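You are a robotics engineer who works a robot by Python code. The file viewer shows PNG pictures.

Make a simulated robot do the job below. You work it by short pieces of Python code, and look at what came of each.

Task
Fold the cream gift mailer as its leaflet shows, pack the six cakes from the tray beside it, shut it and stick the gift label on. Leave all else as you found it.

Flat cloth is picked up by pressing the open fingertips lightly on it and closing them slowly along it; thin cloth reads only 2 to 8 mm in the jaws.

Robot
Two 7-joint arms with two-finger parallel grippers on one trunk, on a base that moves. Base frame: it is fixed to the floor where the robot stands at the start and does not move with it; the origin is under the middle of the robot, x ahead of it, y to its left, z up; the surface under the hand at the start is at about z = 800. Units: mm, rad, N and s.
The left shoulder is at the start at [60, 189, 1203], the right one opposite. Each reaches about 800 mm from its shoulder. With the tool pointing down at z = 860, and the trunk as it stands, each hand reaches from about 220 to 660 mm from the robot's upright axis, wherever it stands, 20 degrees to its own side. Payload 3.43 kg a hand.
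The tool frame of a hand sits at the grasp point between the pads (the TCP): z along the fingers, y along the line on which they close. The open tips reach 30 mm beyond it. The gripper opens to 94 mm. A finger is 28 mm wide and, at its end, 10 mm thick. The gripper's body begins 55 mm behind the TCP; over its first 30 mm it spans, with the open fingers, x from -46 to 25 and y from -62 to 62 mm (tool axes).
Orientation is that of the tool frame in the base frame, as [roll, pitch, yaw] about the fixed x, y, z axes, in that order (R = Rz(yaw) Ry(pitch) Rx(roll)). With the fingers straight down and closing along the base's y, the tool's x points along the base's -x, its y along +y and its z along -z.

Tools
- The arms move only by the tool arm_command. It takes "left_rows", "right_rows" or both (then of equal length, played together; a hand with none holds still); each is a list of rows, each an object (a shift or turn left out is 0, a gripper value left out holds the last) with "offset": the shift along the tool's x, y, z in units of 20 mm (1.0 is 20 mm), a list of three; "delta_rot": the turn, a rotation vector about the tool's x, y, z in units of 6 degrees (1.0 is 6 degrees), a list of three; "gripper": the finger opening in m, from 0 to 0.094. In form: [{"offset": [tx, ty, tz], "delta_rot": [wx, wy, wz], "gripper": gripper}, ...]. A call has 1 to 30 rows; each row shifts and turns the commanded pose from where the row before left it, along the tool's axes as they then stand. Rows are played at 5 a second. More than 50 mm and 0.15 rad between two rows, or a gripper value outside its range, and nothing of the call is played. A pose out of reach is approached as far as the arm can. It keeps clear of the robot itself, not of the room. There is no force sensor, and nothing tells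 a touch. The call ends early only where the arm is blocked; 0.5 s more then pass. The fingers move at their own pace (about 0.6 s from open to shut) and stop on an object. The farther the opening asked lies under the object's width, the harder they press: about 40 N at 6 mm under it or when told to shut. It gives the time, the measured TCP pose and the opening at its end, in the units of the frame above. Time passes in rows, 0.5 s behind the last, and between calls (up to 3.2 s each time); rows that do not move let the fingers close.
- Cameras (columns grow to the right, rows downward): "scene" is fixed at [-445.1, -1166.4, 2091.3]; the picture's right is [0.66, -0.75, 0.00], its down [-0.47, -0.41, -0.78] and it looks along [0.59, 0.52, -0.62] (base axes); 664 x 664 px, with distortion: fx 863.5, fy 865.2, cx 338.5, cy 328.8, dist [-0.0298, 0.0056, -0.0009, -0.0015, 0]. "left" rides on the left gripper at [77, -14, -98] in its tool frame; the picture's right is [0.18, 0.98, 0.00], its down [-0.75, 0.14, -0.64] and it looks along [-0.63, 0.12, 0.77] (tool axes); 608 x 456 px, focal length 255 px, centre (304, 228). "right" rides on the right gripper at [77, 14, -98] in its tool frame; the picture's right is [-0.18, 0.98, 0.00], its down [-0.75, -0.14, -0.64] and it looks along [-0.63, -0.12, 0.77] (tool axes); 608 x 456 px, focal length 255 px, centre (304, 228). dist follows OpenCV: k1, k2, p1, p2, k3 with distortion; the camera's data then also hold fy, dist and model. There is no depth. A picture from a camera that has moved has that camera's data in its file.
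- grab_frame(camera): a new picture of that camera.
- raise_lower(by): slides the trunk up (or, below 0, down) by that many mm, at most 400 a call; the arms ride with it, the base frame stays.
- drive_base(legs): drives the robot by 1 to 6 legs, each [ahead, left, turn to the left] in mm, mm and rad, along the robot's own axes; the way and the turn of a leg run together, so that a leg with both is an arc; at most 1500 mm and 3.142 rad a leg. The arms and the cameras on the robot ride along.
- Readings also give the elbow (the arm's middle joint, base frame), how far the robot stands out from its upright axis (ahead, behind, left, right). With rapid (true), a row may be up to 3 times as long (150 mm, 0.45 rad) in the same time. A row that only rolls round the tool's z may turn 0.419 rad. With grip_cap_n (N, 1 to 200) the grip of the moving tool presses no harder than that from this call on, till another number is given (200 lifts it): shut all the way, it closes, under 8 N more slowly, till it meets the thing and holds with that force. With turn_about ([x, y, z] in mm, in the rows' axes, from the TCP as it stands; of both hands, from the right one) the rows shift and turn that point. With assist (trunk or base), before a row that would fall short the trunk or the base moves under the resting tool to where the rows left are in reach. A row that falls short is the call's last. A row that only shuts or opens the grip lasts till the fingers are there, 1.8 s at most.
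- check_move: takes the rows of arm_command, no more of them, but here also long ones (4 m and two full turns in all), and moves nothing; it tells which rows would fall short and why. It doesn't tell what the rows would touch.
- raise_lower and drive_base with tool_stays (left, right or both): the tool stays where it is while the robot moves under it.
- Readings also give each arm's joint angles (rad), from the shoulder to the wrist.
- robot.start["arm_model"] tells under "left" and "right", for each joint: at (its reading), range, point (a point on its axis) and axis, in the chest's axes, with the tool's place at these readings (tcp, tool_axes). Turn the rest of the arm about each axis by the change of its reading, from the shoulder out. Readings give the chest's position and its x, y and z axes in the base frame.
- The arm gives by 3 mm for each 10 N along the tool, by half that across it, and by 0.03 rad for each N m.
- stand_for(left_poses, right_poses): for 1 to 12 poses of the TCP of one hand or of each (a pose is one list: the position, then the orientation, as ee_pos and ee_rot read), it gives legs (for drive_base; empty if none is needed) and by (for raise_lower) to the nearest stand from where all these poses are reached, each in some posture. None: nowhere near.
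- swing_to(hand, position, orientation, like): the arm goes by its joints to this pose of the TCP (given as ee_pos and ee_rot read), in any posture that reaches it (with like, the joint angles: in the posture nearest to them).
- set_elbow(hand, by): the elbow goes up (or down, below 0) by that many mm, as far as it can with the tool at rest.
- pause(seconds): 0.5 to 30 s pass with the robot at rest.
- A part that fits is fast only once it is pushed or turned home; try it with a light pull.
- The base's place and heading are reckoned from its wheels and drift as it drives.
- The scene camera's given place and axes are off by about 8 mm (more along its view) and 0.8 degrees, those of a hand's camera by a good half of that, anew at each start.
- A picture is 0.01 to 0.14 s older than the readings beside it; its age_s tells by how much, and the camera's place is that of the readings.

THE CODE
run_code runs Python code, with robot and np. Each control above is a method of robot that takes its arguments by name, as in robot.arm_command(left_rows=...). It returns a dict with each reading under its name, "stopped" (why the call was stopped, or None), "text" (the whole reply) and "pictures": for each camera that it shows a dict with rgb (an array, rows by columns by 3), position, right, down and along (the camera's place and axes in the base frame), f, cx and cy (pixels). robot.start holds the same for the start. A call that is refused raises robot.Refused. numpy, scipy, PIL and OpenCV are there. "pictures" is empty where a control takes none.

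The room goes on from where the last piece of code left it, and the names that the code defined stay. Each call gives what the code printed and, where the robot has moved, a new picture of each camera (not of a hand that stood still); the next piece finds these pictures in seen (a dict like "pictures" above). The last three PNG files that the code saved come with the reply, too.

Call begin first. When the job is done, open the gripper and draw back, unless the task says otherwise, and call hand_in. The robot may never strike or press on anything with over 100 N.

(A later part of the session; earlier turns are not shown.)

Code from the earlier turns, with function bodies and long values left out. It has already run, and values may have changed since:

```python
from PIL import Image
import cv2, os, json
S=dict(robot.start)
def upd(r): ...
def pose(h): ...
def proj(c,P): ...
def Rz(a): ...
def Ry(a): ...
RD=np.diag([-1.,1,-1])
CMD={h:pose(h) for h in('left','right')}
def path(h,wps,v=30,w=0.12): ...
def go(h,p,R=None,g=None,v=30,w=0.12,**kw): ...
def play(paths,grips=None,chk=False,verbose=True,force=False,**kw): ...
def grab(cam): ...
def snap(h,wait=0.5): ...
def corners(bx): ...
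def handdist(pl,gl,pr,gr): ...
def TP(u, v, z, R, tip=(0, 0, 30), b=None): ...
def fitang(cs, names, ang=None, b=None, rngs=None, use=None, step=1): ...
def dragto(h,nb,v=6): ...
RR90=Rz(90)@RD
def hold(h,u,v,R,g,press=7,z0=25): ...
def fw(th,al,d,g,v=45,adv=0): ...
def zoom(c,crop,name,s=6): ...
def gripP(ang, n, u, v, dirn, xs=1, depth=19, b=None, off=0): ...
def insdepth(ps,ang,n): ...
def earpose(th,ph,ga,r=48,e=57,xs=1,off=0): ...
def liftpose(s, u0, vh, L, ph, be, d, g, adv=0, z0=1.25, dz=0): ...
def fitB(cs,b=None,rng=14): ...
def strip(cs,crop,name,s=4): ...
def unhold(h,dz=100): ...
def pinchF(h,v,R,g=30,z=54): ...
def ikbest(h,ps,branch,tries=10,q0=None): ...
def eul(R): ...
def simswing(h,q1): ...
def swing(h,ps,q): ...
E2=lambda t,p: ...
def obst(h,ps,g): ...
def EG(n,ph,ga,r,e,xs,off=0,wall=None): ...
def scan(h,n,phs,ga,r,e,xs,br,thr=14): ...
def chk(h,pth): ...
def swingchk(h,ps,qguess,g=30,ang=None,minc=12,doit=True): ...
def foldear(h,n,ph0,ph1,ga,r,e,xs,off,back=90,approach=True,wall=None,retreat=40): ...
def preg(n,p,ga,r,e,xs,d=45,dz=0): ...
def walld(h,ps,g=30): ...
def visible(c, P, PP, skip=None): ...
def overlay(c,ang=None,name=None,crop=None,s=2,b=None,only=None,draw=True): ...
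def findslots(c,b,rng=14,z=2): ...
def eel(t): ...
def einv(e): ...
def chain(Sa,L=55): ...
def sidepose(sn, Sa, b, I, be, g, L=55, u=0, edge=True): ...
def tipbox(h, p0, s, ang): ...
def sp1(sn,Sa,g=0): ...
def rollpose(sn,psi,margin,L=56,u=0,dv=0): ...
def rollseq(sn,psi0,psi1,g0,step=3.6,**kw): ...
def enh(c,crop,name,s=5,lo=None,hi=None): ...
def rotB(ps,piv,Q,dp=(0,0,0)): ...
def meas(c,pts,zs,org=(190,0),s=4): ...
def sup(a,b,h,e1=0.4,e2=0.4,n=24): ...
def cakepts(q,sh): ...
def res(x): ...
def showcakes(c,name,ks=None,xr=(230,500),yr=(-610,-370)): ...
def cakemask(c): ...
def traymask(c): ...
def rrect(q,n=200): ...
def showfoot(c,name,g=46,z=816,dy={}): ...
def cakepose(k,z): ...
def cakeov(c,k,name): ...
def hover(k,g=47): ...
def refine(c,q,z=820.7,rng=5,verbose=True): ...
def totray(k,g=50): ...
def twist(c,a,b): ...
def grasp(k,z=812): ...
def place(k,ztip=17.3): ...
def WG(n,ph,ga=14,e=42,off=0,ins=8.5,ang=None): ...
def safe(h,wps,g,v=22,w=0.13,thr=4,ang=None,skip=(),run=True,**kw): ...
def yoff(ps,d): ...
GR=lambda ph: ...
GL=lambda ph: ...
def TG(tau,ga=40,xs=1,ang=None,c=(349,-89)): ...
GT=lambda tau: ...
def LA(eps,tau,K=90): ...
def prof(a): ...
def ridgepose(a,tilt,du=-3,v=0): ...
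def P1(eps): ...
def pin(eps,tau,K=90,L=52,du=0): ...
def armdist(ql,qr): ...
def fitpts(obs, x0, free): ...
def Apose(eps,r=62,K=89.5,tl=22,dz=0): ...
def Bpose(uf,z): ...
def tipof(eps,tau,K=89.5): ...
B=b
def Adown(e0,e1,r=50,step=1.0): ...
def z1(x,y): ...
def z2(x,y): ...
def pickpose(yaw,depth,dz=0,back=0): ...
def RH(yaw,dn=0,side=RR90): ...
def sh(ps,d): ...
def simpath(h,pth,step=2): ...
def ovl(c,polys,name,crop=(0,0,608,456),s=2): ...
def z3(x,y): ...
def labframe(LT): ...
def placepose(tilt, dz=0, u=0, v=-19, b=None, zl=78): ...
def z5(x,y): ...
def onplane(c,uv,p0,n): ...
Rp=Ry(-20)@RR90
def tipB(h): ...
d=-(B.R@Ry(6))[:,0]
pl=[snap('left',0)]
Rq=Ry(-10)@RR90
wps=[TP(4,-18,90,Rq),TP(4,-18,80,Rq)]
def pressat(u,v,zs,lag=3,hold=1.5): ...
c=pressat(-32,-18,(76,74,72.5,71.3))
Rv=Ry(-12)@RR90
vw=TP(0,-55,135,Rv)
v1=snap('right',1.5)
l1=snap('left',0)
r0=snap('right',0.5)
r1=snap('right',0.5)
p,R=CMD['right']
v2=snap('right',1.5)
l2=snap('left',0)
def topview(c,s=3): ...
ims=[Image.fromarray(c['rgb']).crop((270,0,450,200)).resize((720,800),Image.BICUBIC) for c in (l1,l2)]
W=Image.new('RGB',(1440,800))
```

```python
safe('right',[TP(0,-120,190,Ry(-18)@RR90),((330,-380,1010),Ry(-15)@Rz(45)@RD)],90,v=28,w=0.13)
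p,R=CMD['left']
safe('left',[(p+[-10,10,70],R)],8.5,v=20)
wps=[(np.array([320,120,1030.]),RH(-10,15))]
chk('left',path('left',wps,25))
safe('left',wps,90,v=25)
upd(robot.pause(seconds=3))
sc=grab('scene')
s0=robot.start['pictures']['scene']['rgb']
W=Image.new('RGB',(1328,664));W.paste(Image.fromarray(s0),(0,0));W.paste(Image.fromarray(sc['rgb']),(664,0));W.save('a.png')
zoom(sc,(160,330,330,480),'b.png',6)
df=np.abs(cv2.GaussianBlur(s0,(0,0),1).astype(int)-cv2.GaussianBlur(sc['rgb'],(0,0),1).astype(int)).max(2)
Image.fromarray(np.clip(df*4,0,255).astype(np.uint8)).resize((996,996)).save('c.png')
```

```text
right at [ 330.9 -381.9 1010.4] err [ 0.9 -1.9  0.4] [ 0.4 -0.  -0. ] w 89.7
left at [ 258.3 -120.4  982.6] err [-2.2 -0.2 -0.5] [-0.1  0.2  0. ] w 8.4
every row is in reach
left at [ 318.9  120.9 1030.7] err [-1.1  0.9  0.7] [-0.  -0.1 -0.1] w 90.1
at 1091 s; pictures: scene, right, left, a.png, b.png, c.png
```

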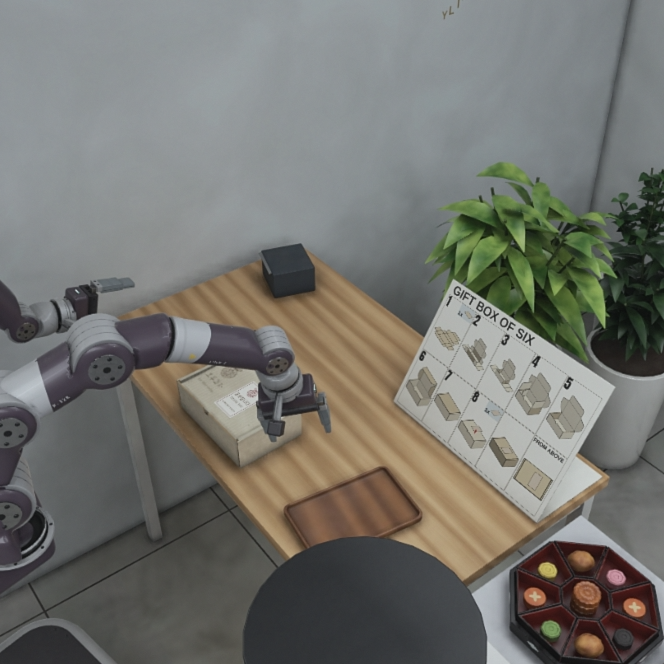

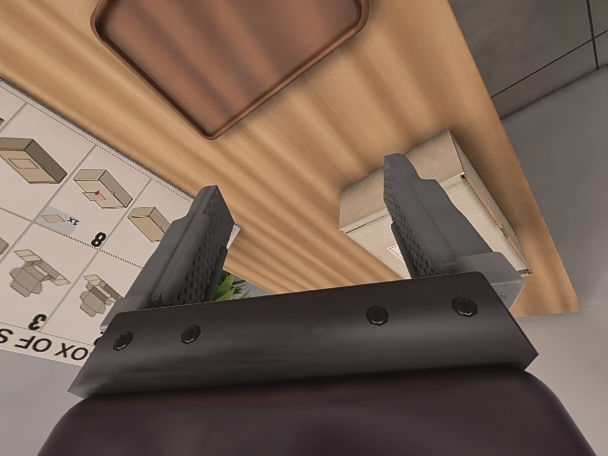

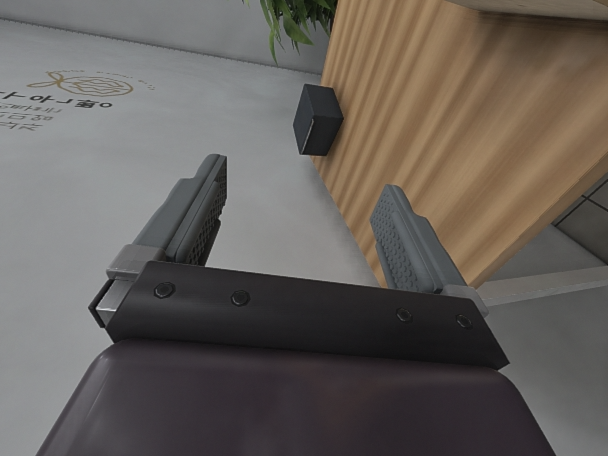

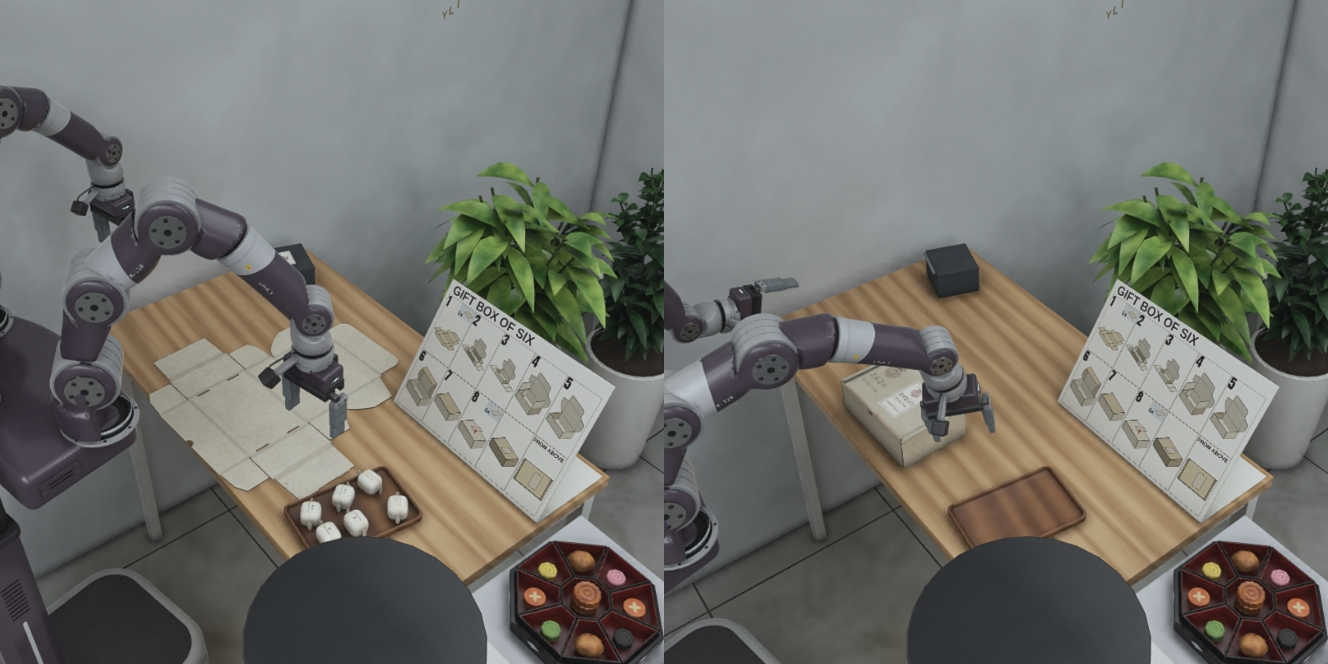

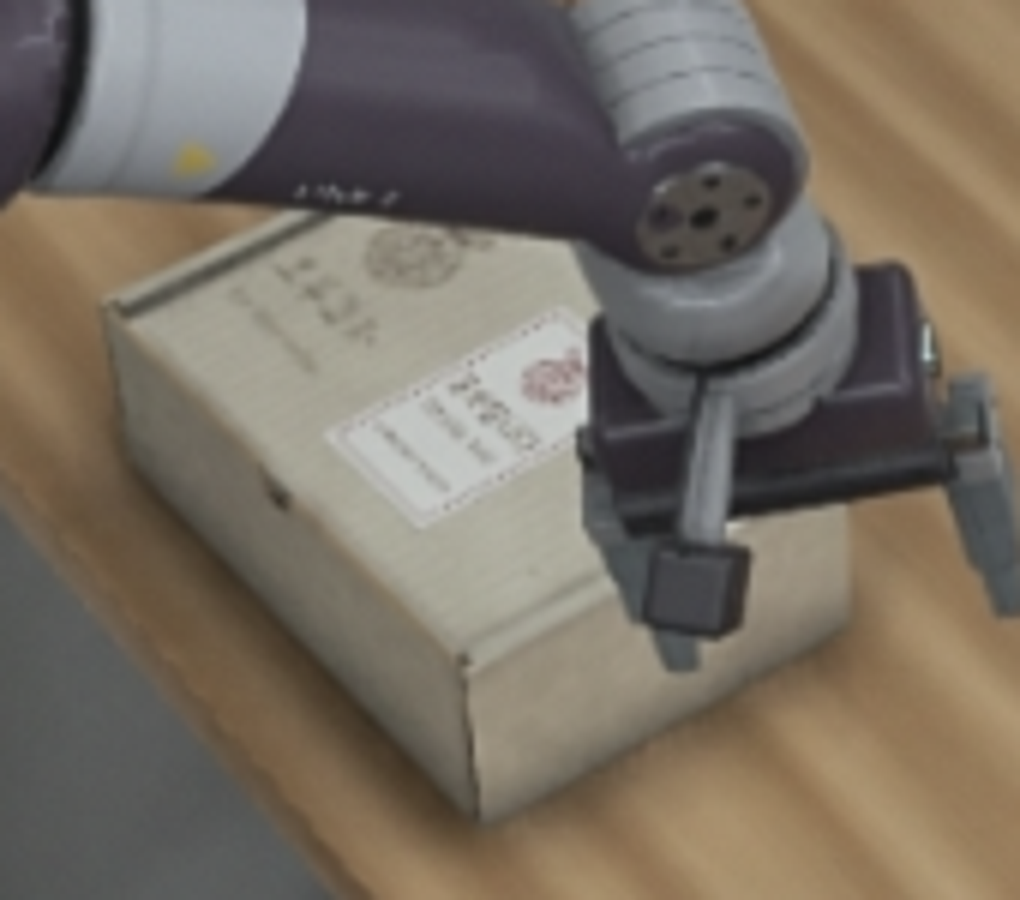

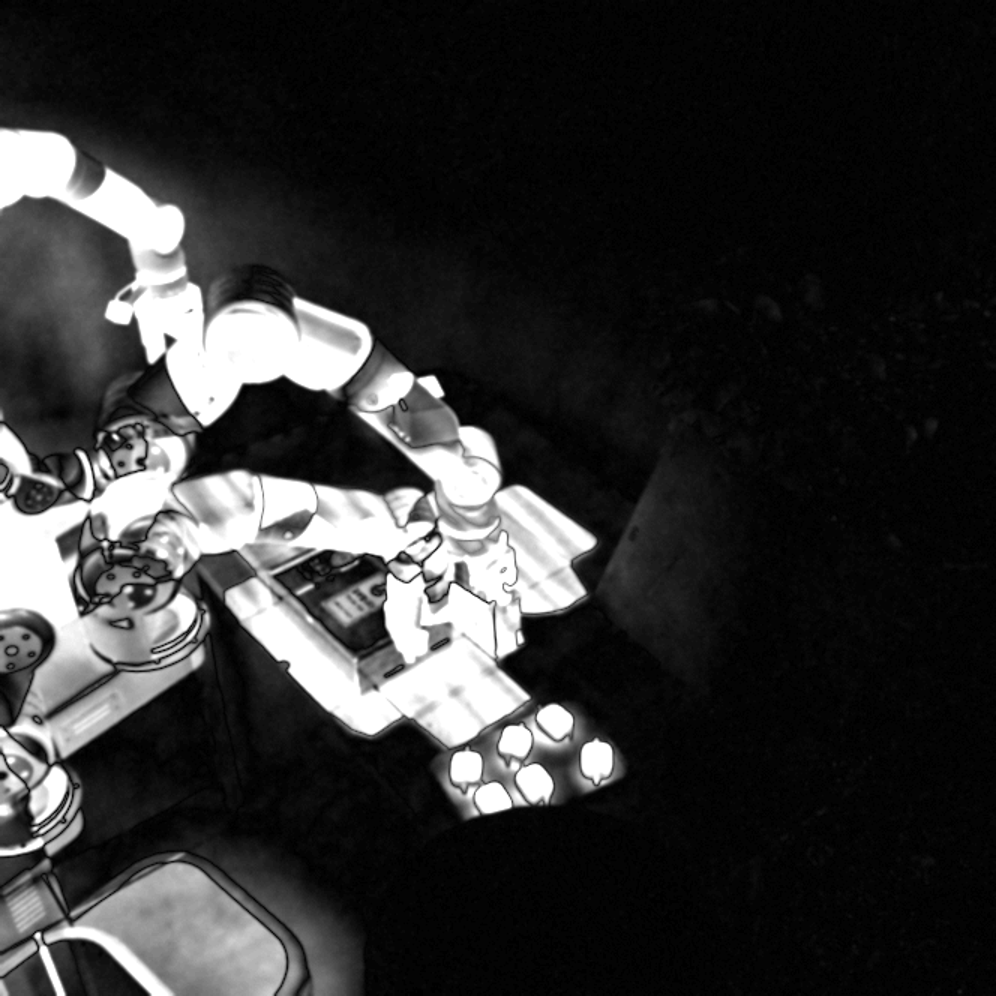

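```python
r=upd(robot.raise_lower(by=132));print(r['stopped'])
upd(robot.pause(seconds=20))
sc2=grab('scene');zoom(sc2,(160,330,330,480),'a.png',6)
print(pose('left')[0],pose('right')[0],S['left_gripper_width'],S['right_gripper_width'])
```

```text
None
[ 319.1  120.8 1161.1] [ 331.6 -381.2 1143.2] 90.1 89.7
at 1114 s; pictures: scene, right, left, a.png
```

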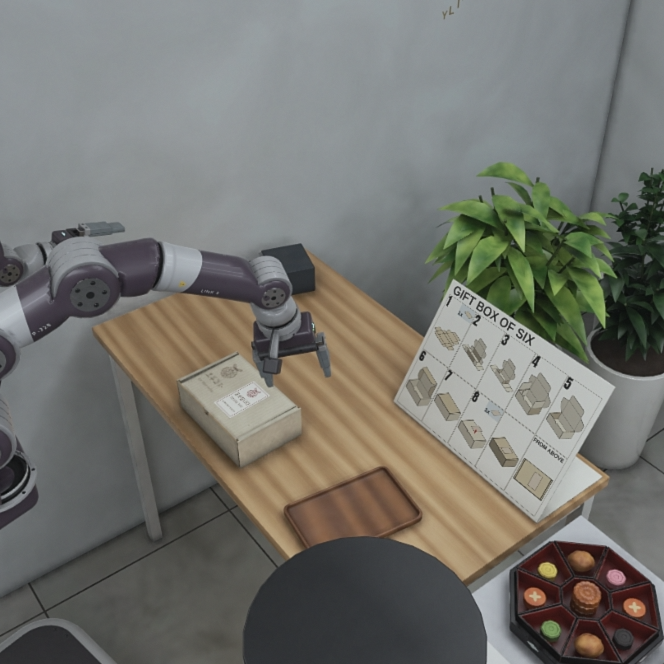

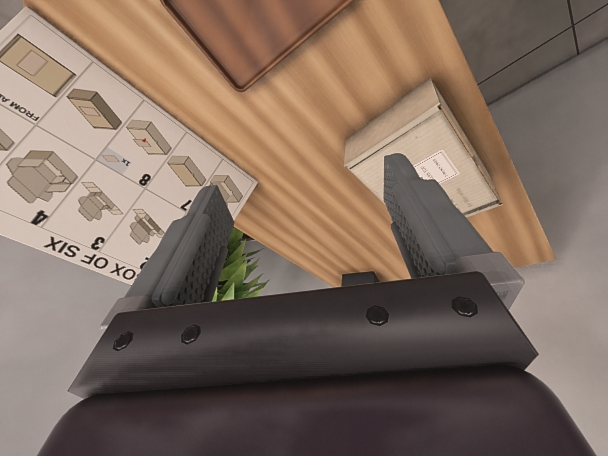

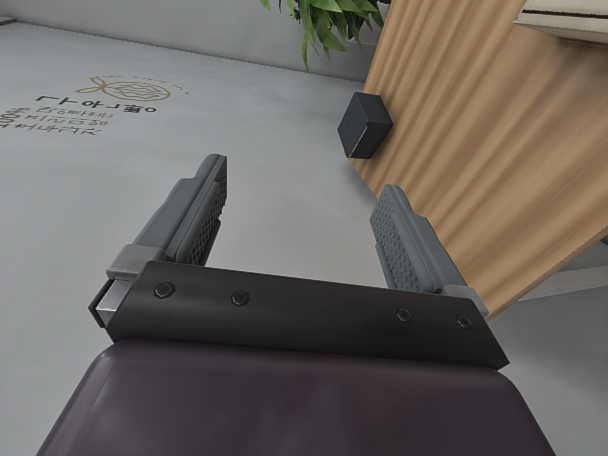

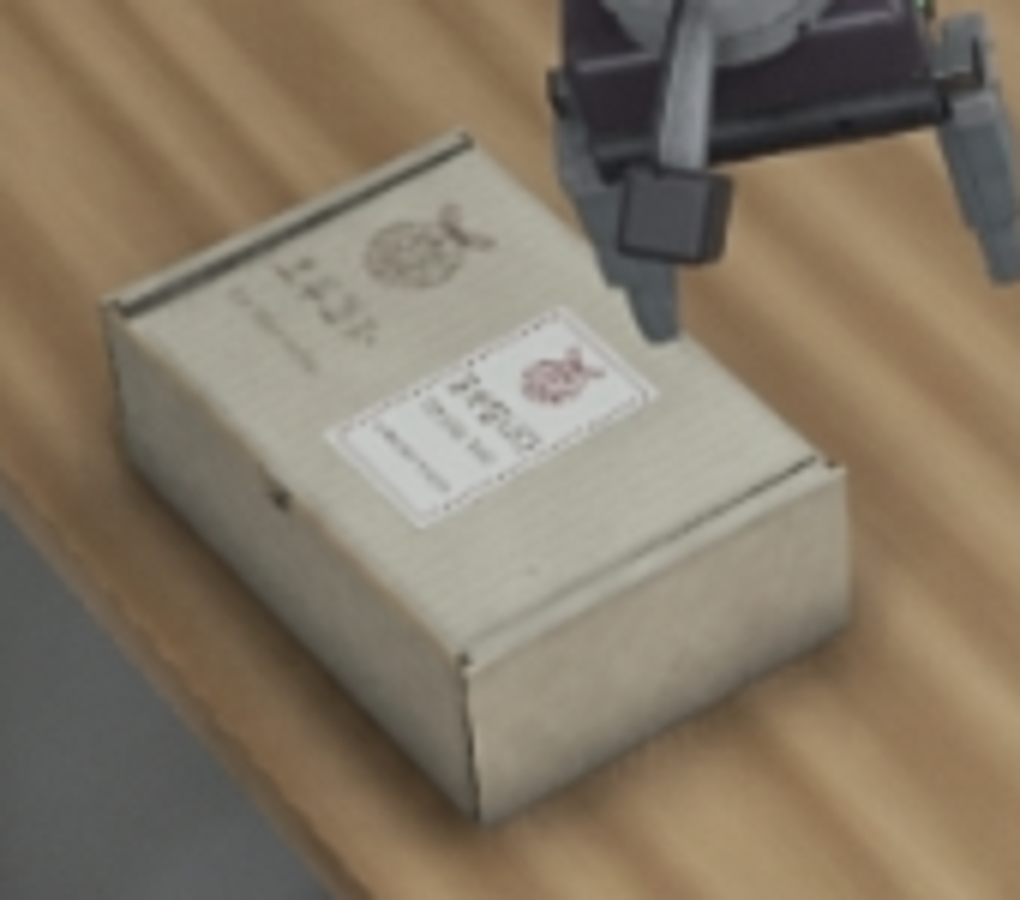

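Request:
hand_in()

```text
Handed in.
```

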